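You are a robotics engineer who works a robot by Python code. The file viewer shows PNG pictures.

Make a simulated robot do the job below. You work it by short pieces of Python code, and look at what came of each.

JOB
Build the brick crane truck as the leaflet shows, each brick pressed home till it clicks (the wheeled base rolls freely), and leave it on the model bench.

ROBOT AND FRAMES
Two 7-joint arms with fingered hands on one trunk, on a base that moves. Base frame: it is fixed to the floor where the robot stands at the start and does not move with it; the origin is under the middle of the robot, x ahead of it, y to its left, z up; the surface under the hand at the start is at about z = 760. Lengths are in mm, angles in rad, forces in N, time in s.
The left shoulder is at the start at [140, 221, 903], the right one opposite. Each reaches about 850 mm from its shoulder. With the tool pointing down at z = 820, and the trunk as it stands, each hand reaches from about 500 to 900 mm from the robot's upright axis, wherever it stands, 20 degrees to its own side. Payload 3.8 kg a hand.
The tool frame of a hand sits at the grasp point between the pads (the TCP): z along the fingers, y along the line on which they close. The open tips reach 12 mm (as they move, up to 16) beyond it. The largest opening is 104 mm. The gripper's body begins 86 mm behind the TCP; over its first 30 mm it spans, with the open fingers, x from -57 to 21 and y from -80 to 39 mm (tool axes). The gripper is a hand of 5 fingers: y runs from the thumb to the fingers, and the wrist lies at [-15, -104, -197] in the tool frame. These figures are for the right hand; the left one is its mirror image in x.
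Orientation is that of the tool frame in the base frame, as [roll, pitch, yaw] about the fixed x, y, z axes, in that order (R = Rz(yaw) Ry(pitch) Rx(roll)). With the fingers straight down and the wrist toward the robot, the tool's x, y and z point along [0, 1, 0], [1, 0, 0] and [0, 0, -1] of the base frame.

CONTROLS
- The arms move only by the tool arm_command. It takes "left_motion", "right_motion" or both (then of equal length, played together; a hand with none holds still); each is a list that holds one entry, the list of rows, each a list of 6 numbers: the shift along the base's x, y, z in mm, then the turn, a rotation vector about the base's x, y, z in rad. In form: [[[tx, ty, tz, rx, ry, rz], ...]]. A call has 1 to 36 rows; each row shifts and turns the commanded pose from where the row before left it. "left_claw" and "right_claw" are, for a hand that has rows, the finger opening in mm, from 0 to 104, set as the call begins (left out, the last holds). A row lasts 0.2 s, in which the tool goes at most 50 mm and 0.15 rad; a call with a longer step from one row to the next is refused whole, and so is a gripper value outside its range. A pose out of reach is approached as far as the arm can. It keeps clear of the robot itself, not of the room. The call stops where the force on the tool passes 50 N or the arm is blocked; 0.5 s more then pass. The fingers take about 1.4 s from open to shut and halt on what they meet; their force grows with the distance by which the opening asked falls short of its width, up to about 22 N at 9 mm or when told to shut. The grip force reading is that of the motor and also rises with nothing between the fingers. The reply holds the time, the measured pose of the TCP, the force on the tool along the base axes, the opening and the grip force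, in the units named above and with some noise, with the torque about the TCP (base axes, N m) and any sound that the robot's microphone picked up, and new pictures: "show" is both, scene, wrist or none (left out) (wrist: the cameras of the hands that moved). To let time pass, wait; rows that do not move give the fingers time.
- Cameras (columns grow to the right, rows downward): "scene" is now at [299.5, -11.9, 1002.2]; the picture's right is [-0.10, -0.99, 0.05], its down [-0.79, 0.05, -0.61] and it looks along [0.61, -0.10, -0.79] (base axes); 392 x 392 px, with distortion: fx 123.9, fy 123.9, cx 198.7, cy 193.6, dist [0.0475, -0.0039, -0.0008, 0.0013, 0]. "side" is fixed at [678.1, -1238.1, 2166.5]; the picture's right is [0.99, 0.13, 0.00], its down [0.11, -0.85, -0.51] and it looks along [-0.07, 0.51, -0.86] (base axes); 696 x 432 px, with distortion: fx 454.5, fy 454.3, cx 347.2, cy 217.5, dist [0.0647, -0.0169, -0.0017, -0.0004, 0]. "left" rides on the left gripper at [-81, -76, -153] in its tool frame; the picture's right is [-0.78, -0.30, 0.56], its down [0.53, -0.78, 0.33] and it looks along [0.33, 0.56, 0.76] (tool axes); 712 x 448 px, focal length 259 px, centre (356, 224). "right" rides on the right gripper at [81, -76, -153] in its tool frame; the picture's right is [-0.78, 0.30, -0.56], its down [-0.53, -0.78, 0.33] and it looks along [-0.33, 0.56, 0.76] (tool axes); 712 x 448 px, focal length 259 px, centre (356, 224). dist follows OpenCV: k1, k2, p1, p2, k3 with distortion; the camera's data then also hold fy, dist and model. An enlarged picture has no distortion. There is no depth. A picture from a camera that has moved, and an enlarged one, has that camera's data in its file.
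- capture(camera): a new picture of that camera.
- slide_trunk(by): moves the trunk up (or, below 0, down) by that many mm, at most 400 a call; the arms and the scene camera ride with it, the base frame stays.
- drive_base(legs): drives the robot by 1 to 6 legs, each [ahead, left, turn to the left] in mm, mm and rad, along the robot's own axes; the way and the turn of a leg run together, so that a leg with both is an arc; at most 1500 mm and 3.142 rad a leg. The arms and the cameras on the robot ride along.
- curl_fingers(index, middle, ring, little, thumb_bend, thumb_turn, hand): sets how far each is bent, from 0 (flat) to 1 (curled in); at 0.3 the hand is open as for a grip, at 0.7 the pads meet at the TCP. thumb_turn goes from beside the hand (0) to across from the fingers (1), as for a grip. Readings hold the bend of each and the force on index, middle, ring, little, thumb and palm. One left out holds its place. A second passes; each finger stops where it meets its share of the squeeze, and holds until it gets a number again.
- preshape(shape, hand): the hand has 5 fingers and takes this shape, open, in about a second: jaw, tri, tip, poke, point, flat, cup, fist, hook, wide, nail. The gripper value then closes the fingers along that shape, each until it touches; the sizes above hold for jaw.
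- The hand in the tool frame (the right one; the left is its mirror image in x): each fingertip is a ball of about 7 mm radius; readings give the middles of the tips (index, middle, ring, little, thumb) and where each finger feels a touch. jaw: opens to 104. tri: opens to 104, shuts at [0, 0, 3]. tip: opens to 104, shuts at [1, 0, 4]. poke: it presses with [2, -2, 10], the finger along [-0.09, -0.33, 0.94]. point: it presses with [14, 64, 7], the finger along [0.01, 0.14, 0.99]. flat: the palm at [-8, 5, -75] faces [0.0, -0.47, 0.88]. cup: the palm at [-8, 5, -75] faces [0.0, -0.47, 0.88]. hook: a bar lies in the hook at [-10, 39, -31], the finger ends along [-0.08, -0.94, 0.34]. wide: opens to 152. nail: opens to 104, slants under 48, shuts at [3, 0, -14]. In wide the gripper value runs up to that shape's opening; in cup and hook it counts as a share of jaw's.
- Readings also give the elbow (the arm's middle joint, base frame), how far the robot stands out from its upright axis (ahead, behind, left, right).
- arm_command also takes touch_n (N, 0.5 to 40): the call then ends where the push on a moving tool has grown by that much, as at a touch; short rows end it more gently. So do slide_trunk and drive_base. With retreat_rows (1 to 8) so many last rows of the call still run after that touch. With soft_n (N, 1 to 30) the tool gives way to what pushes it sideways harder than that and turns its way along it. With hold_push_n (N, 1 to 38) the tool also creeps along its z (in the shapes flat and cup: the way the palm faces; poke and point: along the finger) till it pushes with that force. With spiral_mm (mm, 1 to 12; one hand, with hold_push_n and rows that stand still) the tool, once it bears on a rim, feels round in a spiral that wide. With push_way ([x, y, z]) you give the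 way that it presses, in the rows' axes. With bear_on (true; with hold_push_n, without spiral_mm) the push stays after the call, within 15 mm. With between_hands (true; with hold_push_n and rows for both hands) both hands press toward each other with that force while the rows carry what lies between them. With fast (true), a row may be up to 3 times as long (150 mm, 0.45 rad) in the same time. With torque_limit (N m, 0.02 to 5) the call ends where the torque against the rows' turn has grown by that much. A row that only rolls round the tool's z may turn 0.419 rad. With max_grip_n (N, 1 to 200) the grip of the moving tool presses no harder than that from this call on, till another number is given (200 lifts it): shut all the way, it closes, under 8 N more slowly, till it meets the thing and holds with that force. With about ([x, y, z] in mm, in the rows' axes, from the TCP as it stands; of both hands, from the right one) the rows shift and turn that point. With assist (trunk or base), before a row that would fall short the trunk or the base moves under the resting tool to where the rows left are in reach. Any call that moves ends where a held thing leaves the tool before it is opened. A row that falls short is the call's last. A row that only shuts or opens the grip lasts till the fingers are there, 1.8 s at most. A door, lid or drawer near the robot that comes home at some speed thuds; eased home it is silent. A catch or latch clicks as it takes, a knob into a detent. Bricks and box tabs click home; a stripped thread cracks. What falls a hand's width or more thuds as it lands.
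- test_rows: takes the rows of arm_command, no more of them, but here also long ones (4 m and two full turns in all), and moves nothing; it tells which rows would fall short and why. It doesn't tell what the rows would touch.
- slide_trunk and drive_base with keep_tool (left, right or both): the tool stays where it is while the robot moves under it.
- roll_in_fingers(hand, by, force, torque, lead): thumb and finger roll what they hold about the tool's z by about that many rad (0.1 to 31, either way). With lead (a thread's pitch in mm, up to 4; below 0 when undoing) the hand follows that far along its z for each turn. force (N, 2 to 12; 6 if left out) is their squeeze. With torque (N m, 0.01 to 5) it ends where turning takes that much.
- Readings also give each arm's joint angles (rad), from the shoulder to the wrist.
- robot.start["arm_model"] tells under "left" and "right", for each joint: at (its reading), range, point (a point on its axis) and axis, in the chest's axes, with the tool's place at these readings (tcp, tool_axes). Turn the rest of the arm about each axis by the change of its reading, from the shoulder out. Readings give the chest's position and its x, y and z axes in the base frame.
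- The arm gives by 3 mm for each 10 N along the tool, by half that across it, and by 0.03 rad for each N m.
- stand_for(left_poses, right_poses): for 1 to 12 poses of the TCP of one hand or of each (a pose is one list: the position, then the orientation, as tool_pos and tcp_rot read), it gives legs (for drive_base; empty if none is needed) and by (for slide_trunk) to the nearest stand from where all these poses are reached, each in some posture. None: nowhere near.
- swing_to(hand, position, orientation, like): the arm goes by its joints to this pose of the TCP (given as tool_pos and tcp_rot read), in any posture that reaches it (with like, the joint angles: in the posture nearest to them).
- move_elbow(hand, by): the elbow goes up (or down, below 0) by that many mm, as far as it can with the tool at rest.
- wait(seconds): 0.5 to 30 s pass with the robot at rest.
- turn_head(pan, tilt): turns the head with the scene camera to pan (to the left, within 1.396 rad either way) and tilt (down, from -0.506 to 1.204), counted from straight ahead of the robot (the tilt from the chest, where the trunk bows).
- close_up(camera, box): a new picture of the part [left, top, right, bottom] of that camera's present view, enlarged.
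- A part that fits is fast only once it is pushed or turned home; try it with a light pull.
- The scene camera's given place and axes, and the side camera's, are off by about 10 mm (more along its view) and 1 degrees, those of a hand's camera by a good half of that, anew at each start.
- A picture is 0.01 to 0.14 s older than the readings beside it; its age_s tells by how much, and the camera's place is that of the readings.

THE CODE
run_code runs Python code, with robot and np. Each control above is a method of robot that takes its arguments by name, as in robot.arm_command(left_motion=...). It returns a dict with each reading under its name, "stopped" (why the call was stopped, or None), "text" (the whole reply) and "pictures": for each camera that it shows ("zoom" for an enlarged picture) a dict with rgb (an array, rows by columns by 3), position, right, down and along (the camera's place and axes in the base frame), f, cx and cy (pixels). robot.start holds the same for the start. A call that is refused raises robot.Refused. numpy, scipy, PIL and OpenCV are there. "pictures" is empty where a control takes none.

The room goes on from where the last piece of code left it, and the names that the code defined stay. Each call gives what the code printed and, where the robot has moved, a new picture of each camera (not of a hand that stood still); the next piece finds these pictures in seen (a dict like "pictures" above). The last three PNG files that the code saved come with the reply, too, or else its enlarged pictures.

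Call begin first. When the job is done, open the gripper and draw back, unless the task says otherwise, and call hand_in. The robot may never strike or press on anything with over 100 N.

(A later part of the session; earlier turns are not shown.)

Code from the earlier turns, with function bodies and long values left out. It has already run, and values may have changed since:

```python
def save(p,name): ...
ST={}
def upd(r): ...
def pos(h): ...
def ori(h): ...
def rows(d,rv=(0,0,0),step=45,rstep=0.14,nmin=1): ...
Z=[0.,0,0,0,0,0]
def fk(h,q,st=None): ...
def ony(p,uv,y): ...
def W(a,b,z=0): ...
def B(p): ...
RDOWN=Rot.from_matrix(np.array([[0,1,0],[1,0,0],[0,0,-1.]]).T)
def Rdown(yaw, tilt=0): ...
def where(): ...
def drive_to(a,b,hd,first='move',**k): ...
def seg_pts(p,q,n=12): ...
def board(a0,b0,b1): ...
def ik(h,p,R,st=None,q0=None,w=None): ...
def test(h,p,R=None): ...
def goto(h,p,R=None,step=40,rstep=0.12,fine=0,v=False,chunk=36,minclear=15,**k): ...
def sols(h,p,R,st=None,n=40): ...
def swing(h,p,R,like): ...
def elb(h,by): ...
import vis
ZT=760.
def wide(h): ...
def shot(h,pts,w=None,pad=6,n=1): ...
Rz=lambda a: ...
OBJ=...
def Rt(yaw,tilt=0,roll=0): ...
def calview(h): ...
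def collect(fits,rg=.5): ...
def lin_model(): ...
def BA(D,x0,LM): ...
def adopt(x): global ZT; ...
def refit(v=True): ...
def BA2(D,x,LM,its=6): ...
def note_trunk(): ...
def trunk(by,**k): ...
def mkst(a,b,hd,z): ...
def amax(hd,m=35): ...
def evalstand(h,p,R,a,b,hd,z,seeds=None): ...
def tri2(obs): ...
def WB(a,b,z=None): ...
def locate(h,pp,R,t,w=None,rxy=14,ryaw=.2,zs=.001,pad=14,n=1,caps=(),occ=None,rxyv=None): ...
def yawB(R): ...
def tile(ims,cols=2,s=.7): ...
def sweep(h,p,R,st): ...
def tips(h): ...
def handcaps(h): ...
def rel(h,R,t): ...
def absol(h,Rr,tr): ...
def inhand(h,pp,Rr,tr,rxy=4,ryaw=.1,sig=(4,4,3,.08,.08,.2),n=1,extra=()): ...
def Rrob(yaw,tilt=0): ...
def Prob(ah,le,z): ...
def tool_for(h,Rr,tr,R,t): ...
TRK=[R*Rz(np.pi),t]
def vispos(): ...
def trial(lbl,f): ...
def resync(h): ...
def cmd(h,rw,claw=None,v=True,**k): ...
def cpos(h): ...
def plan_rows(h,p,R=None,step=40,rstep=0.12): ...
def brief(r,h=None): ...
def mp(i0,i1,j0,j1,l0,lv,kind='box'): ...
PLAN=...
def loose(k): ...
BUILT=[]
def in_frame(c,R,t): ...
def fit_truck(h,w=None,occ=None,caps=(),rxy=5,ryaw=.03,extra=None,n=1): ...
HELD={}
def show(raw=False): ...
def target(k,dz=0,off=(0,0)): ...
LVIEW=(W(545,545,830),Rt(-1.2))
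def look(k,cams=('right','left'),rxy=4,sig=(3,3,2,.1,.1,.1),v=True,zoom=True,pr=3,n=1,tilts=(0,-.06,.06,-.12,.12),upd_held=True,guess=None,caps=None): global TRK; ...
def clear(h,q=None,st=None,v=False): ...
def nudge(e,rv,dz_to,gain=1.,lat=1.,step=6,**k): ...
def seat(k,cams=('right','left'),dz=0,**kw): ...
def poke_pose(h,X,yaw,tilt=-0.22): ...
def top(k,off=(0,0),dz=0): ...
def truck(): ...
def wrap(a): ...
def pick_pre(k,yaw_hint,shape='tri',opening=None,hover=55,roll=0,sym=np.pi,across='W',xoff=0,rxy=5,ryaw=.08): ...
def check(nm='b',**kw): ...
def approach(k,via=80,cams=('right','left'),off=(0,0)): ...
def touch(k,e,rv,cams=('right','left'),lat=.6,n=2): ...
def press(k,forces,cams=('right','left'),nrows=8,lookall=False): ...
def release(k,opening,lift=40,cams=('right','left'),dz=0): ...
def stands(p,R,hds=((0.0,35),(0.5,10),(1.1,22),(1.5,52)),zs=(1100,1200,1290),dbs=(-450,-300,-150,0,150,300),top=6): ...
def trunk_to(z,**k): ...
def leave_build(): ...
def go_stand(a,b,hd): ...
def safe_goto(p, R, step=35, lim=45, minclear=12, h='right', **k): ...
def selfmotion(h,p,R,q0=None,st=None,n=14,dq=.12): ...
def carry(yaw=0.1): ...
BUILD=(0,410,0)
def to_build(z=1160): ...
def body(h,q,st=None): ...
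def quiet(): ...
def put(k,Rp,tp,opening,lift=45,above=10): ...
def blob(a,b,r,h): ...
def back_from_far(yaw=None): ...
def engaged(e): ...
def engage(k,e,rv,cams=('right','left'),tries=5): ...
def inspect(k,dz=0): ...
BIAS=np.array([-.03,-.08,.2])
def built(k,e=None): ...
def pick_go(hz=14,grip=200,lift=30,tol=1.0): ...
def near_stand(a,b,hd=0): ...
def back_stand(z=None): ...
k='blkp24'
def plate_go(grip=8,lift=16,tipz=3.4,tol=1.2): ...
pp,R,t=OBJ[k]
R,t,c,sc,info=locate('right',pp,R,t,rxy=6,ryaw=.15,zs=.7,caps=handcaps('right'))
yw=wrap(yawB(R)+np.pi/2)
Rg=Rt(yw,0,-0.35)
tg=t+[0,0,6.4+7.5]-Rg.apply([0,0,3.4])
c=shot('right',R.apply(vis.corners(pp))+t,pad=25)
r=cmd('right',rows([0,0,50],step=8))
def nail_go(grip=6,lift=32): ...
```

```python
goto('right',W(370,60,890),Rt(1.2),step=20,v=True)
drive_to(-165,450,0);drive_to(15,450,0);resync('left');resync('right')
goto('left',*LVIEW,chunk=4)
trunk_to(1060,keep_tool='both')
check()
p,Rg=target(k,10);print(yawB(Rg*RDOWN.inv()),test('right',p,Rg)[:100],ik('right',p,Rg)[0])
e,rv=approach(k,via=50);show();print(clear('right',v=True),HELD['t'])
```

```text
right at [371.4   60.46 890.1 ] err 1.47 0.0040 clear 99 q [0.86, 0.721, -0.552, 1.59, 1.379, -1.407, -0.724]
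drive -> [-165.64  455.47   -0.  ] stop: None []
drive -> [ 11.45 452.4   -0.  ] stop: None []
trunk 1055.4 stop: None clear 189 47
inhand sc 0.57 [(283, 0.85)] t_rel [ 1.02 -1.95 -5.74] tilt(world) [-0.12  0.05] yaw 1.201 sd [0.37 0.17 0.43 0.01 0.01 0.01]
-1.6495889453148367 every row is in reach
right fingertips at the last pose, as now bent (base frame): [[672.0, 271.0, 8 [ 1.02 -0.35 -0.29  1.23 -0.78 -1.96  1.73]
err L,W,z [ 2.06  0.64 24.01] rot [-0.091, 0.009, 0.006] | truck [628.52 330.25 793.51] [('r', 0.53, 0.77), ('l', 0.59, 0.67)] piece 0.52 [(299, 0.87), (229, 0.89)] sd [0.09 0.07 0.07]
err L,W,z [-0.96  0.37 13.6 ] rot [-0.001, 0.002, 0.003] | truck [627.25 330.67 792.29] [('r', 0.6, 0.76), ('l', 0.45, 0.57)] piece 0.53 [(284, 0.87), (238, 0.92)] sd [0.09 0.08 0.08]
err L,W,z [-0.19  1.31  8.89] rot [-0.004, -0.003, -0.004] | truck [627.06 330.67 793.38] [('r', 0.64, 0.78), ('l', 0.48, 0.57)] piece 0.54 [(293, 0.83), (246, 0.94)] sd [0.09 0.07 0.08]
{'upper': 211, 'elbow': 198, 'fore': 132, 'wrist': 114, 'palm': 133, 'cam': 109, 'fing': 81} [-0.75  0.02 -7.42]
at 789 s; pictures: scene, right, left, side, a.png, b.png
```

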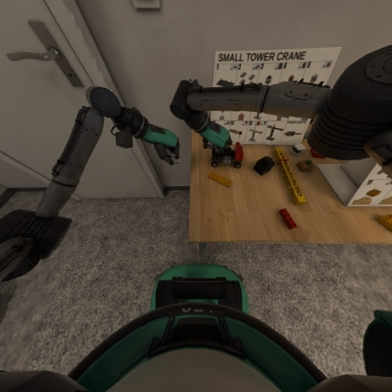

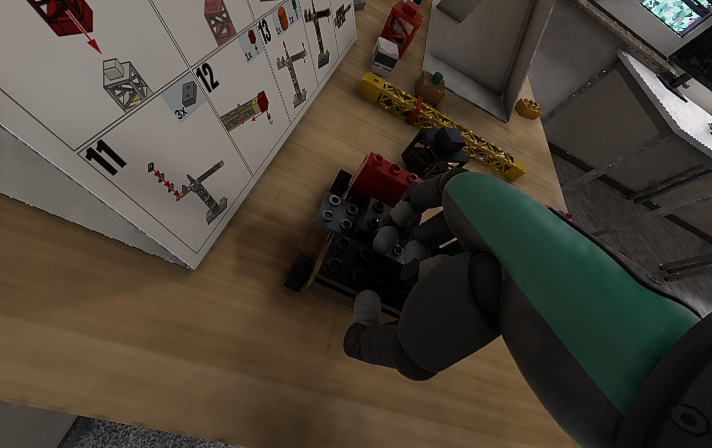

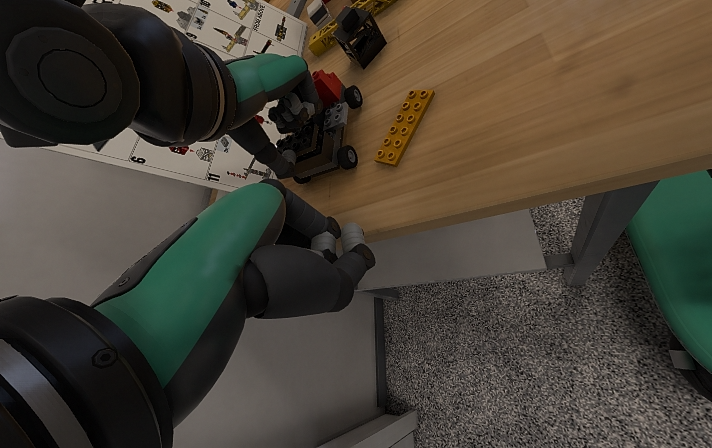

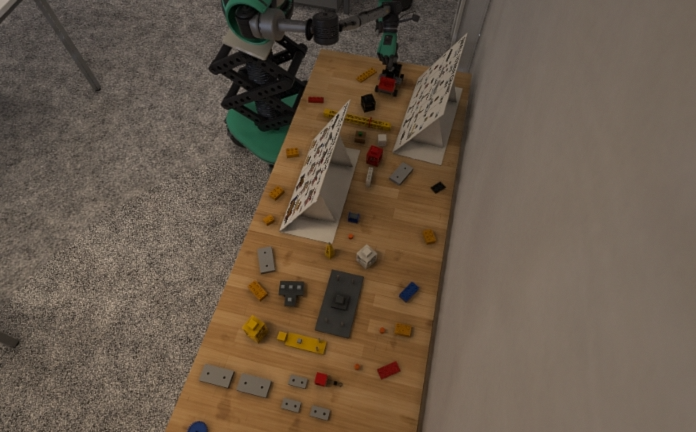

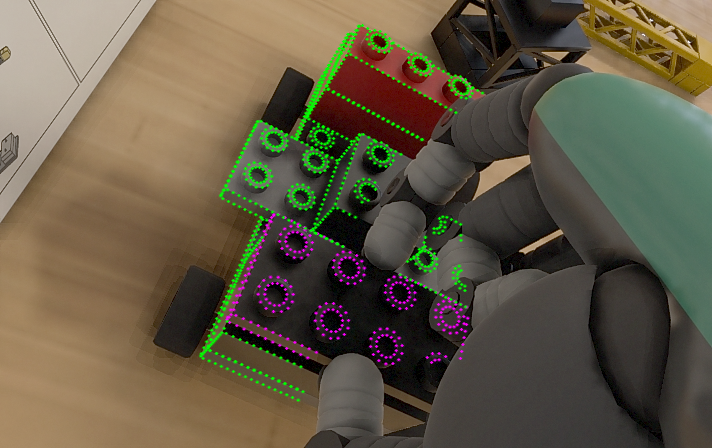

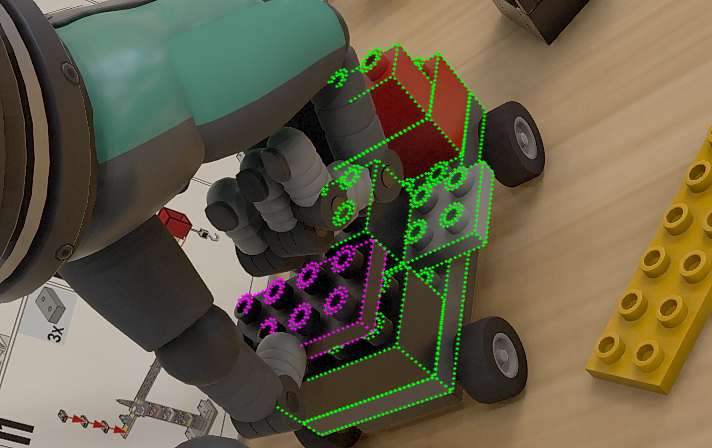

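```python
e,rv=engage(k,e,rv);show()
```

```text
touch F [0.8, 0.3, 1.8] stopped []
err L,W,z [0.65 0.31 5.33] rot [-0.006, -0.006, -0.002] | truck [626.81 329.81 793.1 ] [('r', 0.61, 0.75), ('l', 0.52, 0.55)] piece 0.58 [(298, 0.87), (244, 0.92)] sd [0.09 0.07 0.08]
again
err L,W,z [ 0.31 -0.47  7.74] rot [0.0, 0.004, -0.001] | truck [626.69 330.64 792.39] [('r', 0.67, 0.78), ('l', 0.52, 0.56)] piece 0.55 [(289, 0.87), (241, 0.95)] sd [0.09 0.07 0.08]
touch F [0.8, -0.3, 2.4] stopped []
err L,W,z [0.07 1.24 5.42] rot [-0.002, 0.002, -0.003] | truck [627.04 329.32 793.44] [('r', 0.62, 0.78), ('l', 0.49, 0.58)] piece 0.56 [(302, 0.84), (239, 0.95)] sd [0.09 0.07 0.08]
again
err L,W,z [-0.1  -0.07  8.14] rot [-0.003, 0.003, -0.003] | truck [628.15 330.49 792.23] [('r', 0.66, 0.76), ('l', 0.46, 0.57)] piece 0.54 [(300, 0.86), (231, 0.97)] sd [0.09 0.08 0.09]
touch F [0.4, 0.0, 1.2] stopped []
err L,W,z [-0.07  0.03  5.36] rot [-0.007, -0.002, 0.001] | truck [627.54 330.5  792.6 ] [('r', 0.62, 0.73), ('l', 0.53, 0.56)] piece 0.58 [(289, 0.87), (230, 0.96)] sd [0.09 0.08 0.09]
again
err L,W,z [-0.32 -0.8   7.88] rot [0.001, -0.003, 0.002] | truck [627.46 329.64 793.43] [('r', 0.65, 0.73), ('l', 0.51, 0.59)] piece 0.55 [(295, 0.85), (234, 0.92)] sd [0.09 0.07 0.09]
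touch F [0.1, 0.1, 1.8] stopped []
err L,W,z [0.4  0.6  5.31] rot [-0.005, -0.003, 0.0] | truck [627.84 330.28 792.57] [('r', 0.71, 0.76), ('l', 0.54, 0.59)] piece 0.56 [(299, 0.86), (235, 0.95)] sd [0.09 0.07 0.08]
again
err L,W,z [-0.44  0.04  7.44] rot [0.002, 0.007, 0.001] | truck [627.78 330.8  792.12] [('r', 0.63, 0.71), ('l', 0.5, 0.57)] piece 0.59 [(287, 0.87), (220, 0.92)] sd [0.09 0.08 0.1 ]
touch F [0.6, 0.2, 2.9] stopped []
err L,W,z [-0.67  0.2   5.48] rot [-0.003, 0.004, 0.002] | truck [627.8  329.62 792.45] [('r', 0.63, 0.71), ('l', 0.51, 0.57)] piece 0.59 [(295, 0.88), (225, 0.94)] sd [0.09 0.08 0.09]
again
err L,W,z [ 0.12 -0.22  7.51] rot [-0.002, -0.004, 0.002] | truck [628.18 329.62 793.27] [('r', 0.6, 0.71), ('l', 0.5, 0.57)] piece 0.56 [(299, 0.87), (225, 0.94)] sd [0.09 0.08 0.09]
touch F [-1.2, 0.7, 0.8] stopped []
err L,W,z [-0.14  0.23  5.16] rot [-0.005, -0.007, 0.002] | truck [628.04 329.45 793.01] [('r', 0.63, 0.74), ('l', 0.47, 0.57)] piece 0.57 [(302, 0.86), (232, 0.93)] sd [0.09 0.07 0.09]
Traceback (most recent call last):
  File "code97", line 2, in <module>
    e,rv=engage(k,e,rv);show()
         ~~~~~~^^^^^^^^
  File "code85", line 23, in engage
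    if not engaged(e): show();raise RuntimeError('not engaged')
                              ^^^^^^^^^^^^^^^^^^^^^^^^^^^^^^^^^
RuntimeError: not engaged
at 804 s; pictures: scene, side, a.png, b.png
```

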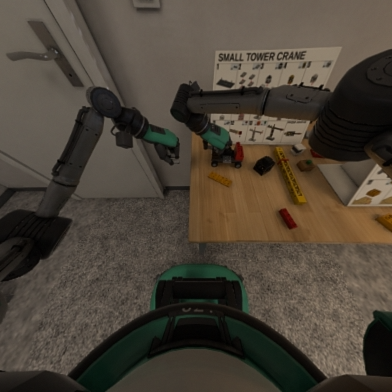

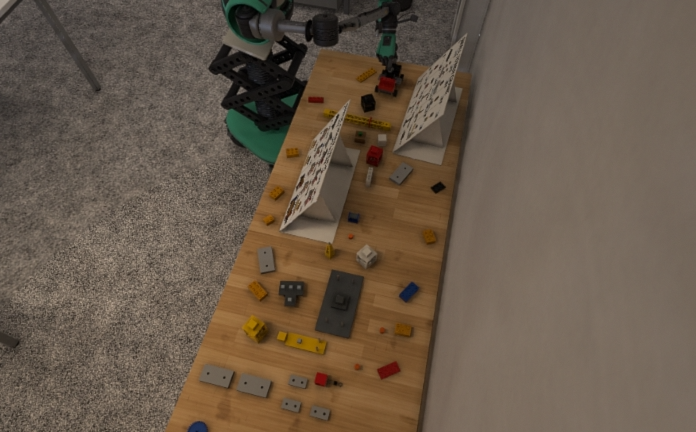

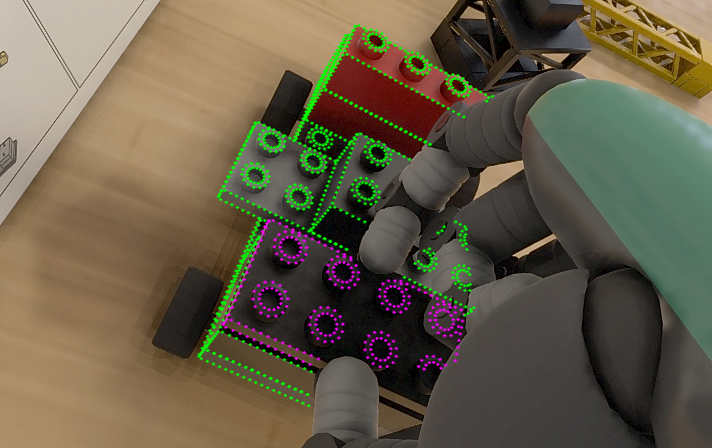

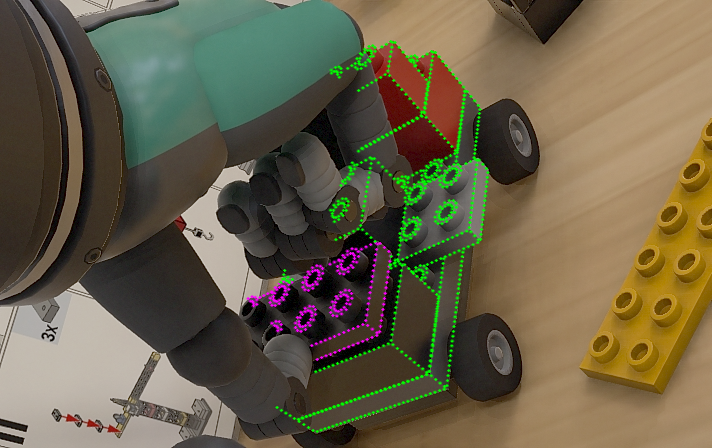

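```python
print(ST['right_finger forces'],[l for l in ST['text'].split('\n') if 'touch' in l and 'stopped' not in l])
for i in range(4):
    nudge((e-BIAS)*[1,1,0]+[0,0,e[2]],rv+[0,.06,0],8,lat=.8);e,rv=look(k)
    e,rv=touch(k,e-BIAS*[1,1,0],rv);print(ST['right_finger forces'])
    if np.linalg.norm((e-BIAS)[:2])<.45: break
show(True)
```

```text
[7.2, 0.0, 0.0, 0.0, 5.7, 0.1] ['right_touch: [[-1.0, 15.3, -8.3], -, -, -, [-1.3, -15.0, -8.0]]']
err L,W,z [0.01 0.03 3.97] rot [0.001, -0.04, 0.0] | truck [627.5  329.92 792.26] [('r', 0.6, 0.68), ('l', 0.52, 0.57)] piece 0.58 [(289, 0.89), (219, 0.92)] sd [0.1  0.08 0.09]
touch F [0.1, 0.2, 1.1] stopped []
err L,W,z [0.02 0.08 3.55] rot [0.003, -0.021, 0.0] | truck [627.49 329.77 792.28] [('r', 0.6, 0.68), ('l', 0.52, 0.56)] piece 0.61 [(290, 0.89), (223, 0.92)] sd [0.1  0.08 0.09]
[6.5, 0.0, 0.0, 0.0, 6.3, 0.0]
at 806 s; pictures: scene, right, side, a.png, b.png, c.png
```

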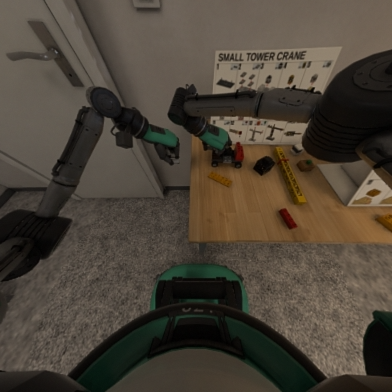

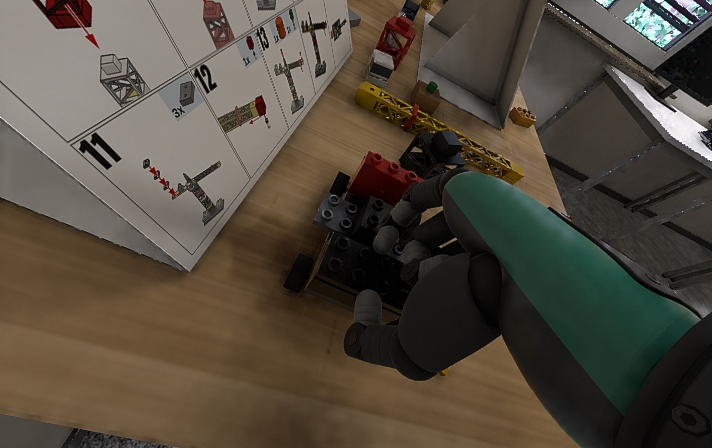

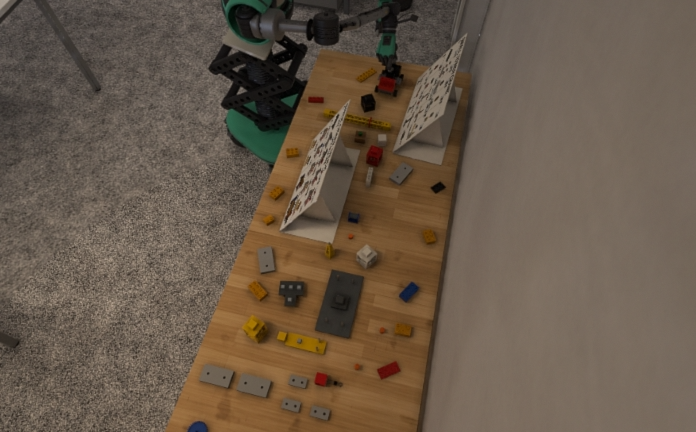

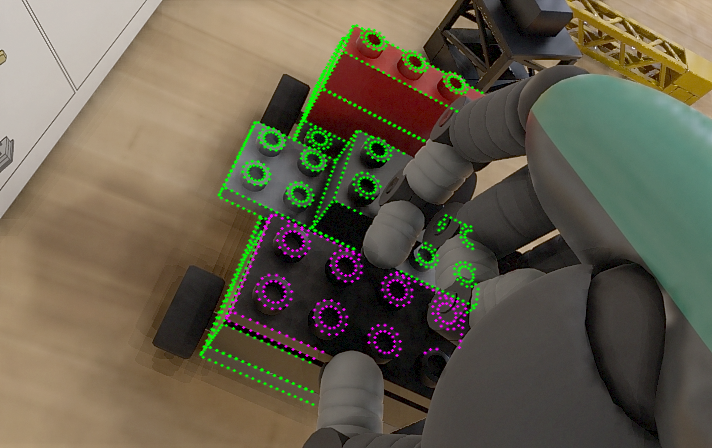

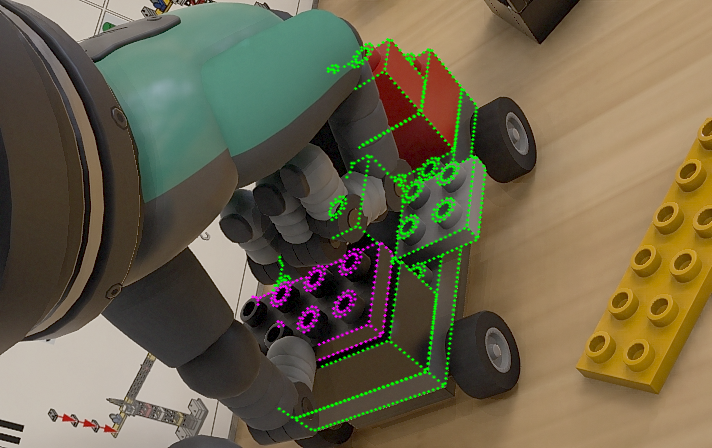

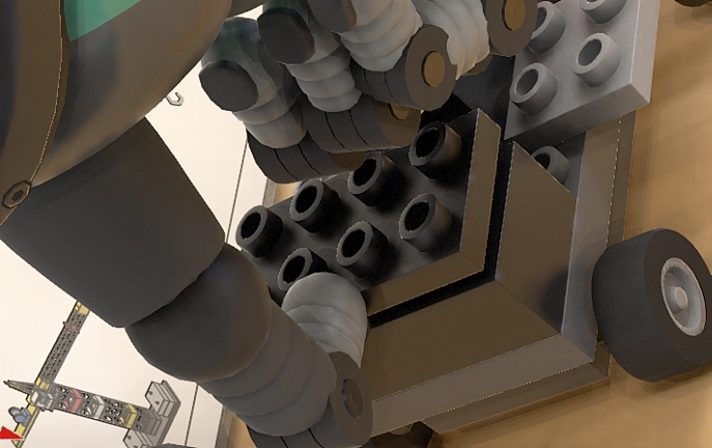

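```python
r=cmd('right',[Z]*5,hold_push_n=4,push_way=[0,0,-1])
cmd('right',[Z]*4,hold_push_n=1,push_way=[0,0,-1],v=False)
r=cmd('right',[Z],claw=33);r=cmd('right',[[0,0,1.5,0,0,0],Z],claw=38)
r=cmd('right',rows([0,0,50],step=6))
e,rv=seat(k,dz=3.3,rxy=7)
goto('right',pos('right')+W(-30,-40,40),Rt(-0.8),v=True,chunk=4)
goto('right',top(k,dz=70),Rt(0.1),v=True,chunk=4)
trunk_to(1150,keep_tool='both')
upd(robot.preshape(shape='tip',hand='right'));r=cmd('right',[Z],claw=0,max_grip_n=200);r=cmd('right',[Z]*2);print(r['right_fingertips'])
e,rv=seat(k,dz=3.3,rxy=7);show()
```

```text
right t 807.4 B [631.24 374.79 810.2 ] F [0.8, -0.3, 3.6] M [0.0, 0.03, 0.04] open 27.4 ff [7.2, 0.1, 0.0, 0.0, 6.8, 0.0] stop: 
right t 809.5 B [631.52 375.74 810.2 ] F [0.6, 0.6, 0.5] M [0.01, 0.0, -0.03] open 32.8 ff [0.1, 0.0, 0.0, 0.1, 0.0, 0.0] stop: 
right t 810.3 B [631.02 376.48 811.3 ] F [0.1, -0.3, 0.4] M [0.03, 0.04, -0.02] open 37.8 ff [0.1, 0.0, 0.0, 0.0, 0.0, 0.0] stop: 
right t 812.5 B [631.35 377.83 862.4 ] F [-0.3, 1.0, -0.4] M [-0.01, 0.0, 0.0] open 37.8 ff [0.0, 0.0, 0.0, 0.1, 0.1, 0.1] stop: 
err L,W,z [0.06 0.07 3.57] rot [0.004, -0.022, 0.002] | truck [627.89 329.32 791.96] [('r', 0.71, 0.77), ('l', 0.66, 0.7)] piece 0.76 [(290, 0.98), (348, 0.94)] sd [0.07 0.05 0.06]
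right at [602.47 337.95 904.3 ] err 2.21 0.0075 clear 124 q [2.225, 0.473, -1.871, 1.684, 1.295, -1.663, 1.955]
right at [632.63 377.29 888.5 ] err 1.33 0.0087 clear 103 q [2.161, 0.604, -1.845, 1.707, 1.244, -1.115, 1.114]
trunk 1155.3 stop: None clear 188 103
right t 824.7 B [631.55 377.86 888.2 ] F [0.4, 0.0, 0.2] M [0.02, 0.01, -0.01] open 0.0 ff [0.0, 0.0, 0.0, 0.1, 0.1, 0.0] stop: 
right t 826.0 B [631.55 377.86 888.2 ] F [-0.6, -0.1, 0.3] M [0.01, 0.04, -0.03] open 0.0 ff [0.0, 0.1, 0.0, 0.0, 0.0, 0.0] stop: 
[[2.3, 4.6, 3.3], [-9.6, -3.9, -51.4], [-24.6, -5.9, -59.4], [-37.2, -6.6, -65.1], [-1.9, -5.2, 3.1]]
err L,W,z [ 0.03 -0.04  3.6 ] rot [0.003, -0.021, 0.0] | truck [628.78 328.59 792.45] [('r', 0.78, 0.84), ('l', 0.68, 0.7)] piece 0.74 [(367, 0.99), (347, 0.92)] sd [0.07 0.07 0.08]
at 826 s; pictures: scene, right, side, a.png, b.png
```

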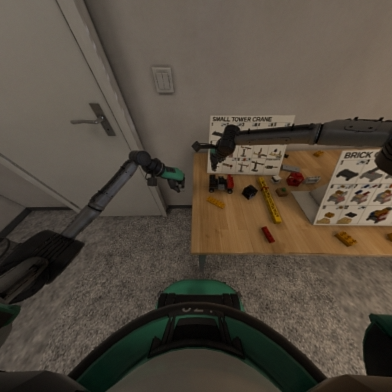

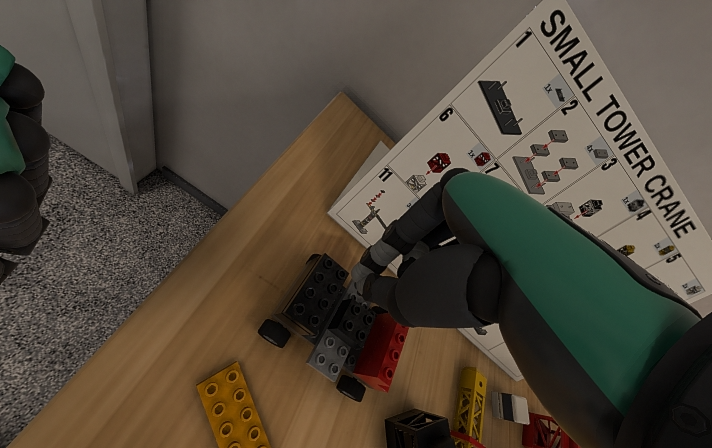

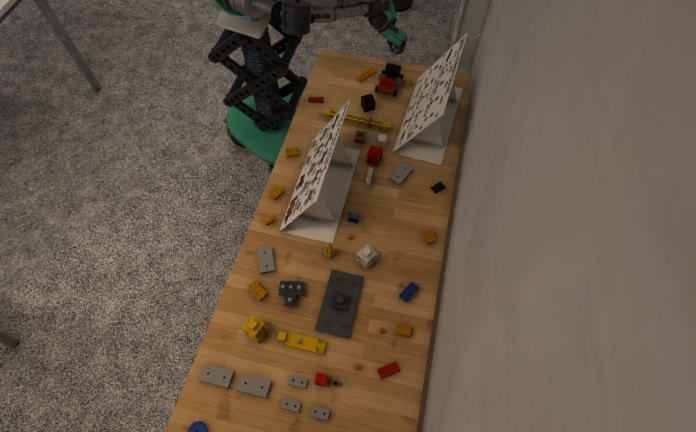

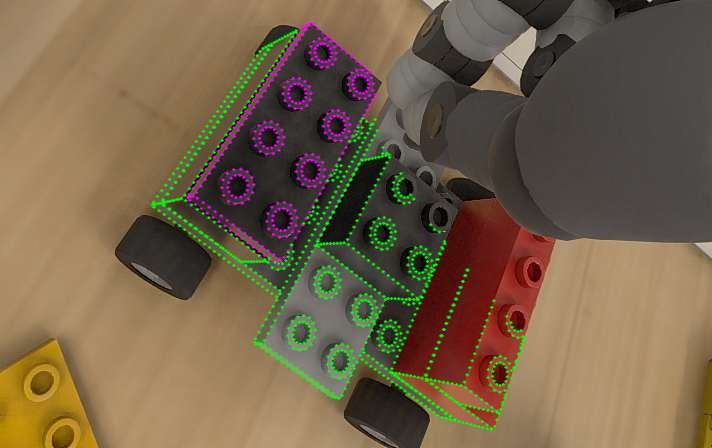

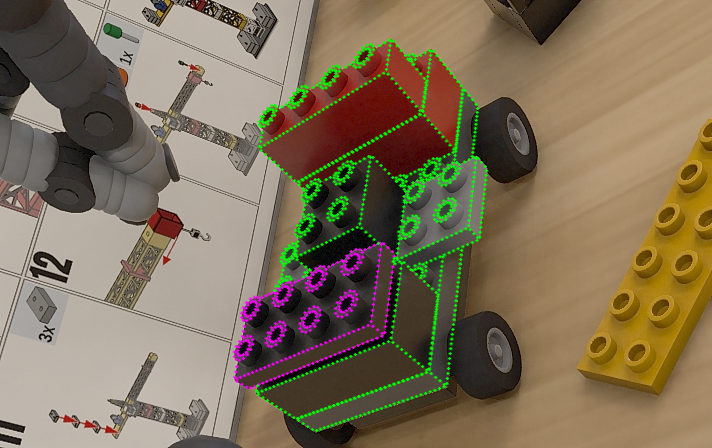

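```python
def two_press(k,forces,opening=18,off=(0,0),along='W',dz=3.4,cams=('left',)):
    if ST['right_shape']!='tip': upd(robot.preshape(shape='tip',hand='right'))
    cmd('right',[Z],claw=opening+8,max_grip_n=200,v=False);r=cmd('right',[Z],claw=opening,v=False)
    T=np.array(r['right_fingertips'])[[0,4]];print('tips',T.tolist())
    yaw=yawB(TRK[0])+(np.pi/2 if along=='W' else np.pi);Rg=Rt(wrap(yaw))
    p=top(k,off,dz+7.5)-Rg.apply([.3,0,3.3])
    goto('right',np.r_[p[:2],max(pos('right')[2],p[2]+25)],Rg,step=25)
    goto('right',p+[0,0,14],Rg,step=15);goto('right',p+[0,0,8],Rg,step=6)
    r=cmd('right',rows([0,0,-12],step=1.5),touch_n=2.5,v=False)
    ok=False
    for f in forces:
        r=cmd('right',[Z]*8,hold_push_n=f,push_way=[0,0,-1]);ok='click' in r['text']
        print('  tips in truck',TRK[0].inv().apply(tips('right')[[0,4]]-top(k)).round(1).tolist())
        e,rv=seat(k,cams=cams,dz=0 if ok else 2,rxy=6)
        if ok or r['stopped']: break
    cmd('right',[Z]*6,hold_push_n=1.5,push_way=[0,0,-1],v=False)
    cmd('right',rows([0,0,35],step=7),v=False)
    return ok
ok=two_press(k,(10,18,25,31),off=(1,0))
e,rv=inspect(k,dz=0 if ok else 2)
if ok: built(k,e)
show()
```

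```text
tips [[0.8, 15.8, 4.3], [-0.3, -16.8, 3.2]]
right t 835.5 B [631.85 374.77 831.9 ] F [-1.1, 0.2, 9.9] M [-0.02, 0.03, -0.01] open 17.9 ff [3.4, 0.0, 0.1, 0.1, 7.5, 0.0] stop: 
  tips in truck [[0.9, 12.4, 10.3], [0.7, -11.7, 11.9]]
err L,W,z [-0.35 -0.42  3.52] rot [0.006, -0.008, 0.002] | truck [627.44 328.28 791.35] [('l', 0.7, 0.7)] piece 0.51 [(240, 0.93)] sd [0.73 0.85 0.62]
right t 837.5 B [632.01 376.61 831.3 ] F [-1.4, 0.1, 18.2] M [0.07, 0.07, 0.01] open 15.4 ff [6.8, 0.1, 0.0, 0.0, 12.4, 0.0] stop: 
  tips in truck [[-1.5, 12.0, 10.7], [-0.9, -12.1, 11.0]]
err L,W,z [-0.37 -0.43  3.27] rot [0.008, -0.027, 0.002] | truck [628.36 330.25 791.8 ] [('l', 0.71, 0.68)] piece 0.49 [(243, 0.92)] sd [0.73 0.87 0.63]
right t 839.6 B [632.3  377.45 829.4 ] F [-2.2, 0.9, 26.5] M [0.12, 0.19, -0.03] open 15.7 ff [8.0, 0.0, 0.0, 0.0, 18.6, 0.1] stop: 
  tips in truck [[-0.4, 11.5, 8.9], [0.3, -12.6, 9.0]]
err L,W,z [-0.58 -0.45  1.21] rot [0.01, -0.029, 0.004] | truck [627.34 328.89 792.16] [('l', 0.71, 0.69)] piece 0.26 [(226, 0.95)] sd [0.71 0.85 0.63]
right t 841.7 B [633.78 377.75 828.5 ] F [-4.7, 1.8, 31.5] M [0.04, 0.35, 0.02] open 15.9 ff [5.8, 0.0, 0.0, 0.1, 25.6, 0.1] stop: 
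   > heard: click
  tips in truck [[-2.2, 13.8, 8.0], [-1.5, -10.3, 8.1]]
err L,W,z [-5.15 -3.72 -0.06] rot [-0.0, -0.084, 0.009] | truck [631.39 324.82 793.23] [('l', 0.19, 0.25)] piece 0.45 [(233, 0.96)] sd [0.73 0.9  0.66]
err L,W,z [ 1.84  4.41 -1.67] rot [-0.007, -0.004, -0.005] | truck [627.57 326.19 791.84] [('r', 0.66, 0.87), ('l', 0.64, 0.7)] piece 0.09 [(356, 0.37), (302, 0.44)] sd [0.09 0.12 0.1 ]
at 846 s; pictures: scene, right, side, a.png, b.png
```

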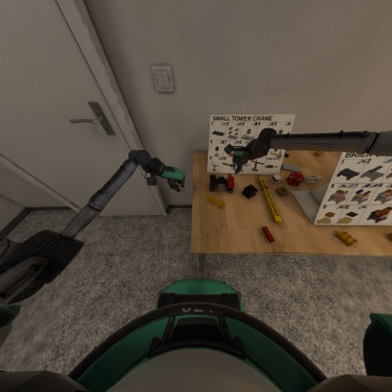

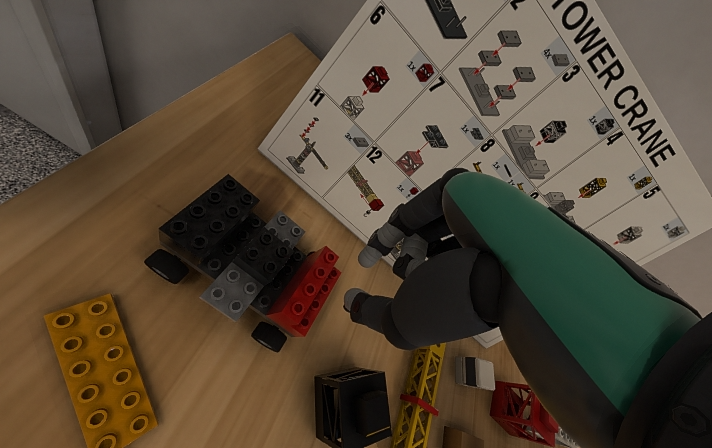

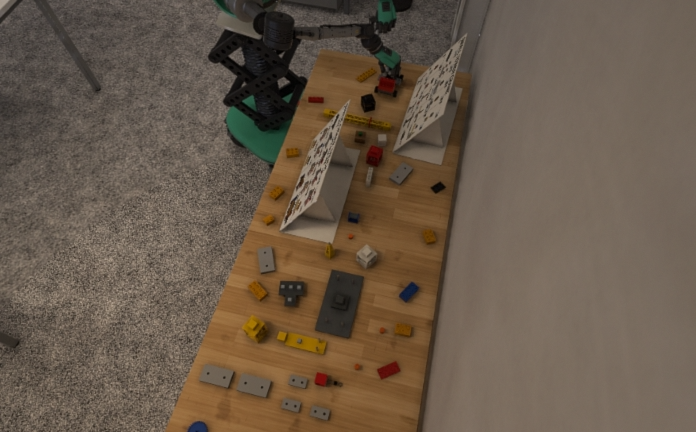

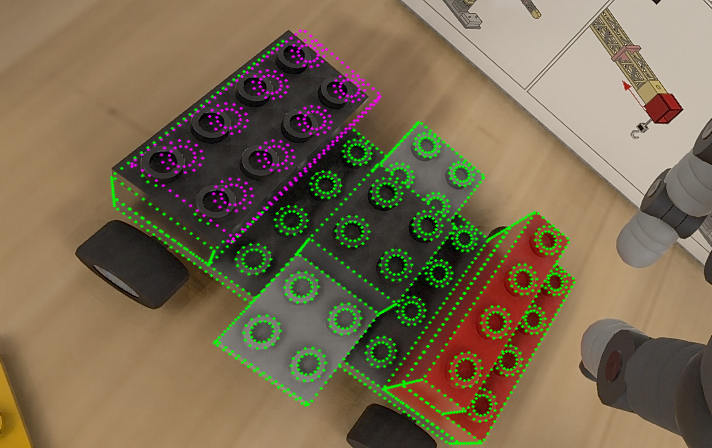

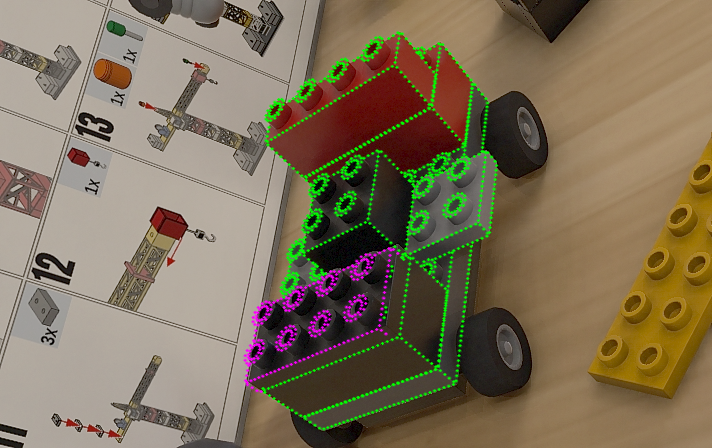

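```python
BUILT.remove(k)
_look=look
def seat(k,cams=('right','left'),dz=0,**kw):
    global TRK
    old=list(TRK)
    for i in range(2):
        R,t=TRK;g=(R,R.apply(PLAN[k]['c']+[0,0,dz])+t)
        out=look(k,cams,guess=g,sig=(2,2,3,.05,.05,.05),tilts=(0,),pr=2,**kw)
        if np.linalg.norm(TRK[1]-t)<1.5 or HELD['q']>.8: break
    return out
e,rv=seat(k);built(k,e);show(True)
```

```text
err L,W,z [ 0.02  0.11 -0.05] rot [-0.001, -0.005, 0.002] | truck [627.59 326.19 791.77] [('r', 0.69, 0.86), ('l', 0.64, 0.71)] piece 0.74 [(371, 0.93), (348, 0.93)] sd [0.05 0.06 0.06]
at 846 s; pictures: a.png, b.png, c.png
```

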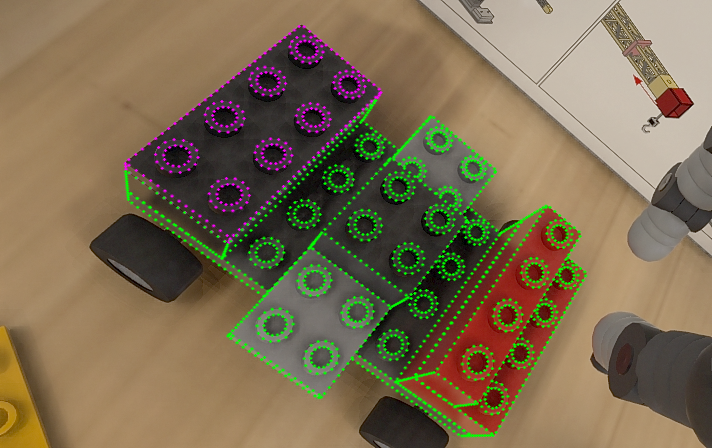

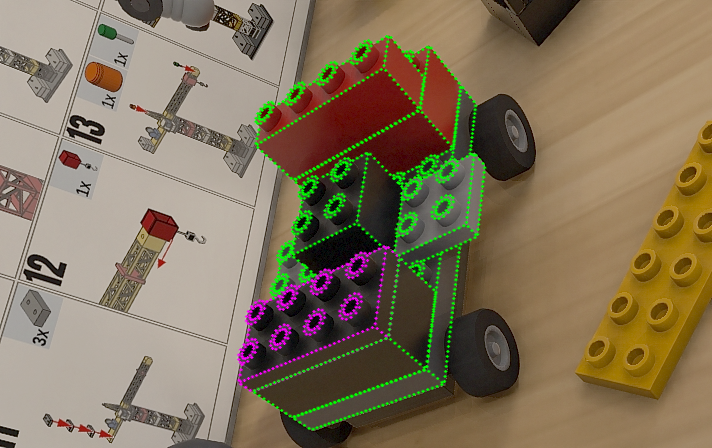

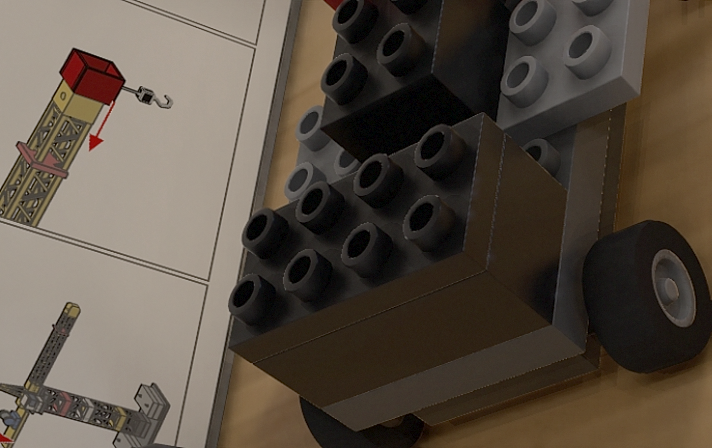

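```python
goto('right',W(540,330,900),Rt(0),v=True);elb('right',-150);resync('right')
drive_to(-50,420,0);resync('left');resync('right')
goto('left',W(520,600,860),Rt(-1.2),v=True)
k='yplate';pick_pre(k,-0.58,shape='nail',hover=45,rxy=6,ryaw=.1)
nail_go()
```

```text
right at [539.92 329.67 899.1 ] err 0.96 0.0064 clear 122 q [1.977, 0.789, -2.011, 2.002, 0.965, -1.079, 1.422]
None [1.161, 0.782, -1.119, 1.991, 0.675, -1.443, 1.061] [ 260.05   43.58 1042.9 ] 122
drive -> [-48.5  414.91   0.  ] stop: None []
left at [522.5 600.2 859.2] err 2.63 0.0041 clear 248 q [0.876, 0.593, -0.503, 1.412, 1.286, -1.433, -0.836]
right at [519.81 363.15 811.8 ] err 0.77 0.0041 clear 101 q [1.112, 0.304, -1.218, 1.499, 0.347, -1.688, 1.578]
yplate [518.86 362.06 760.87] yaw -0.583 0.64 [(425, 0.96)] {'upper': 152, 'elbow': 127, 'fore': 161, 'wrist': 155, 'palm': 139, 'cam': 104, 'fing': 101}
at grasp: off [ 2.36  0.34 -0.54] [(413, 0.89)] 48
at grasp: off [-1.25  0.51  0.82] [(392, 0.91)] 48
right t 862.5 B [517.59 363.16 753.8 ] F [-0.2, 0.3, 3.3] M [0.02, 0.07, 0.0] open 43.7 ff [0.3, 0.0, 0.1, 0.0, 3.5, 0.1] stop: 
right t 864.7 B [517.27 363.32 753.4 ] F [-1.7, 1.4, 3.7] M [0.02, -0.01, 0.0] open 27.1 ff [6.8, 0.0, 0.0, 0.0, 7.1, 0.0] stop: 
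right t 866.3 B [518.29 360.13 785.4 ] F [0.3, -0.3, 0.0] M [-0.01, 0.0, -0.01] open 26.7 ff [4.4, 0.0, 0.0, 0.1, 4.6, 0.0] stop: 
inhand sc 0.37 [(400, 0.81)] t_rel [ 2.17 -1.23 -6.5 ] tilt(world) [0.05 0.08] yaw -2.142 sd [0.11 0.25 0.29 0.01 0.01 0.  ]
at 867 s; pictures: scene, right, left, side, a.png, b.png
```

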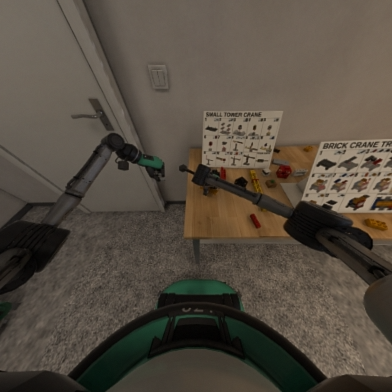

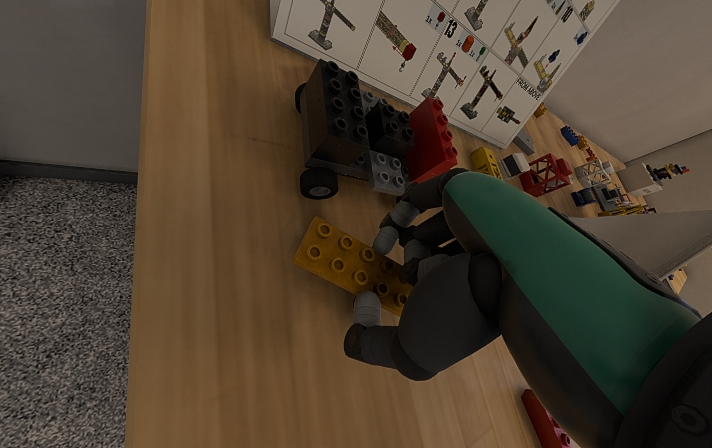

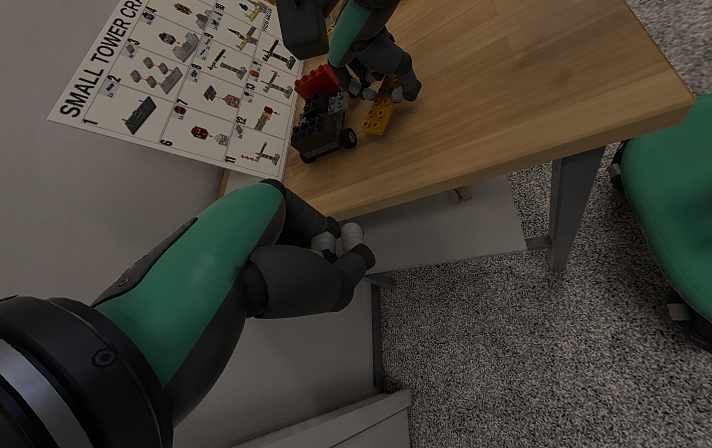

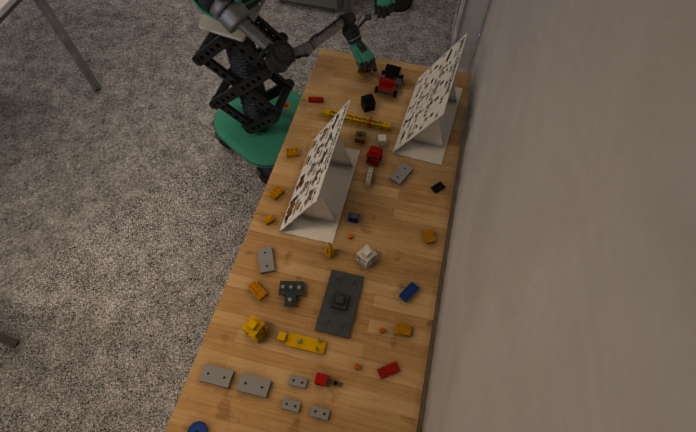

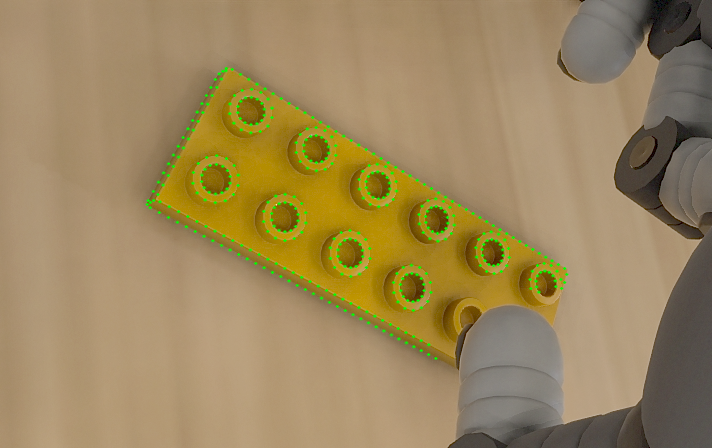

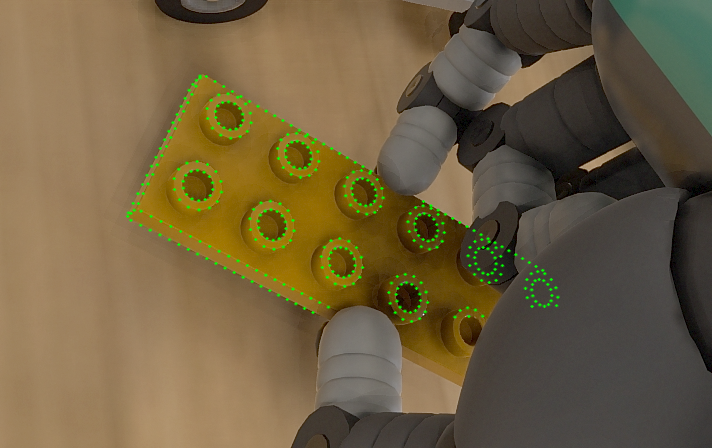

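```python
goto('right',W(520,350,870),Rt(-0.3),step=20,v=True)
drive_to(*BUILD);resync('left');resync('right');goto('left',*LVIEW,chunk=4)
check()
p,Rg=target(k,10);print('tool yaw',yawB(Rg*RDOWN.inv()))
e,rv=approach(k,via=45,off=(-3.5,0));show()
```

```text
right at [518.61 349.98 869.1 ] err 1.66 0.0066 clear 115 q [1.171, 0.45, -1.169, 1.689, 0.469, -1.62, 1.319]
drive -> [  1.68 407.56  -0.01] stop: None []
inhand sc 0.51 [(371, 0.82)] t_rel [-0.26 -2.3  -6.86] tilt(world) [0.03 0.12] yaw -1.864 sd [0.17 0.24 0.33 0.01 0.01 0.  ]
tool yaw -0.08739915350655547
err L,W,z [-5.94  0.57 23.1 ] rot [-0.0, -0.032, -0.004] | truck [626.83 325.71 792.45] [('r', 0.45, 0.77), ('l', 0.57, 0.69)] piece 0.52 [(394, 0.85), (335, 0.86)] sd [0.06 0.09 0.08]
err L,W,z [-3.32 -0.24 13.55] rot [-0.001, -0.005, 0.003] | truck [628.09 324.3  793.41] [('r', 0.35, 0.78), ('l', 0.5, 0.66)] piece 0.55 [(386, 0.86), (335, 0.9)] sd [0.06 0.09 0.08]
err L,W,z [-2.89  1.04  8.56] rot [-0.001, -0.006, 0.003] | truck [628.05 325.34 792.75] [('r', 0.38, 0.77), ('l', 0.68, 0.67)] piece 0.54 [(384, 0.87), (332, 0.89)] sd [0.06 0.09 0.09]
at 876 s; pictures: scene, right, left, side, a.png, b.png
```

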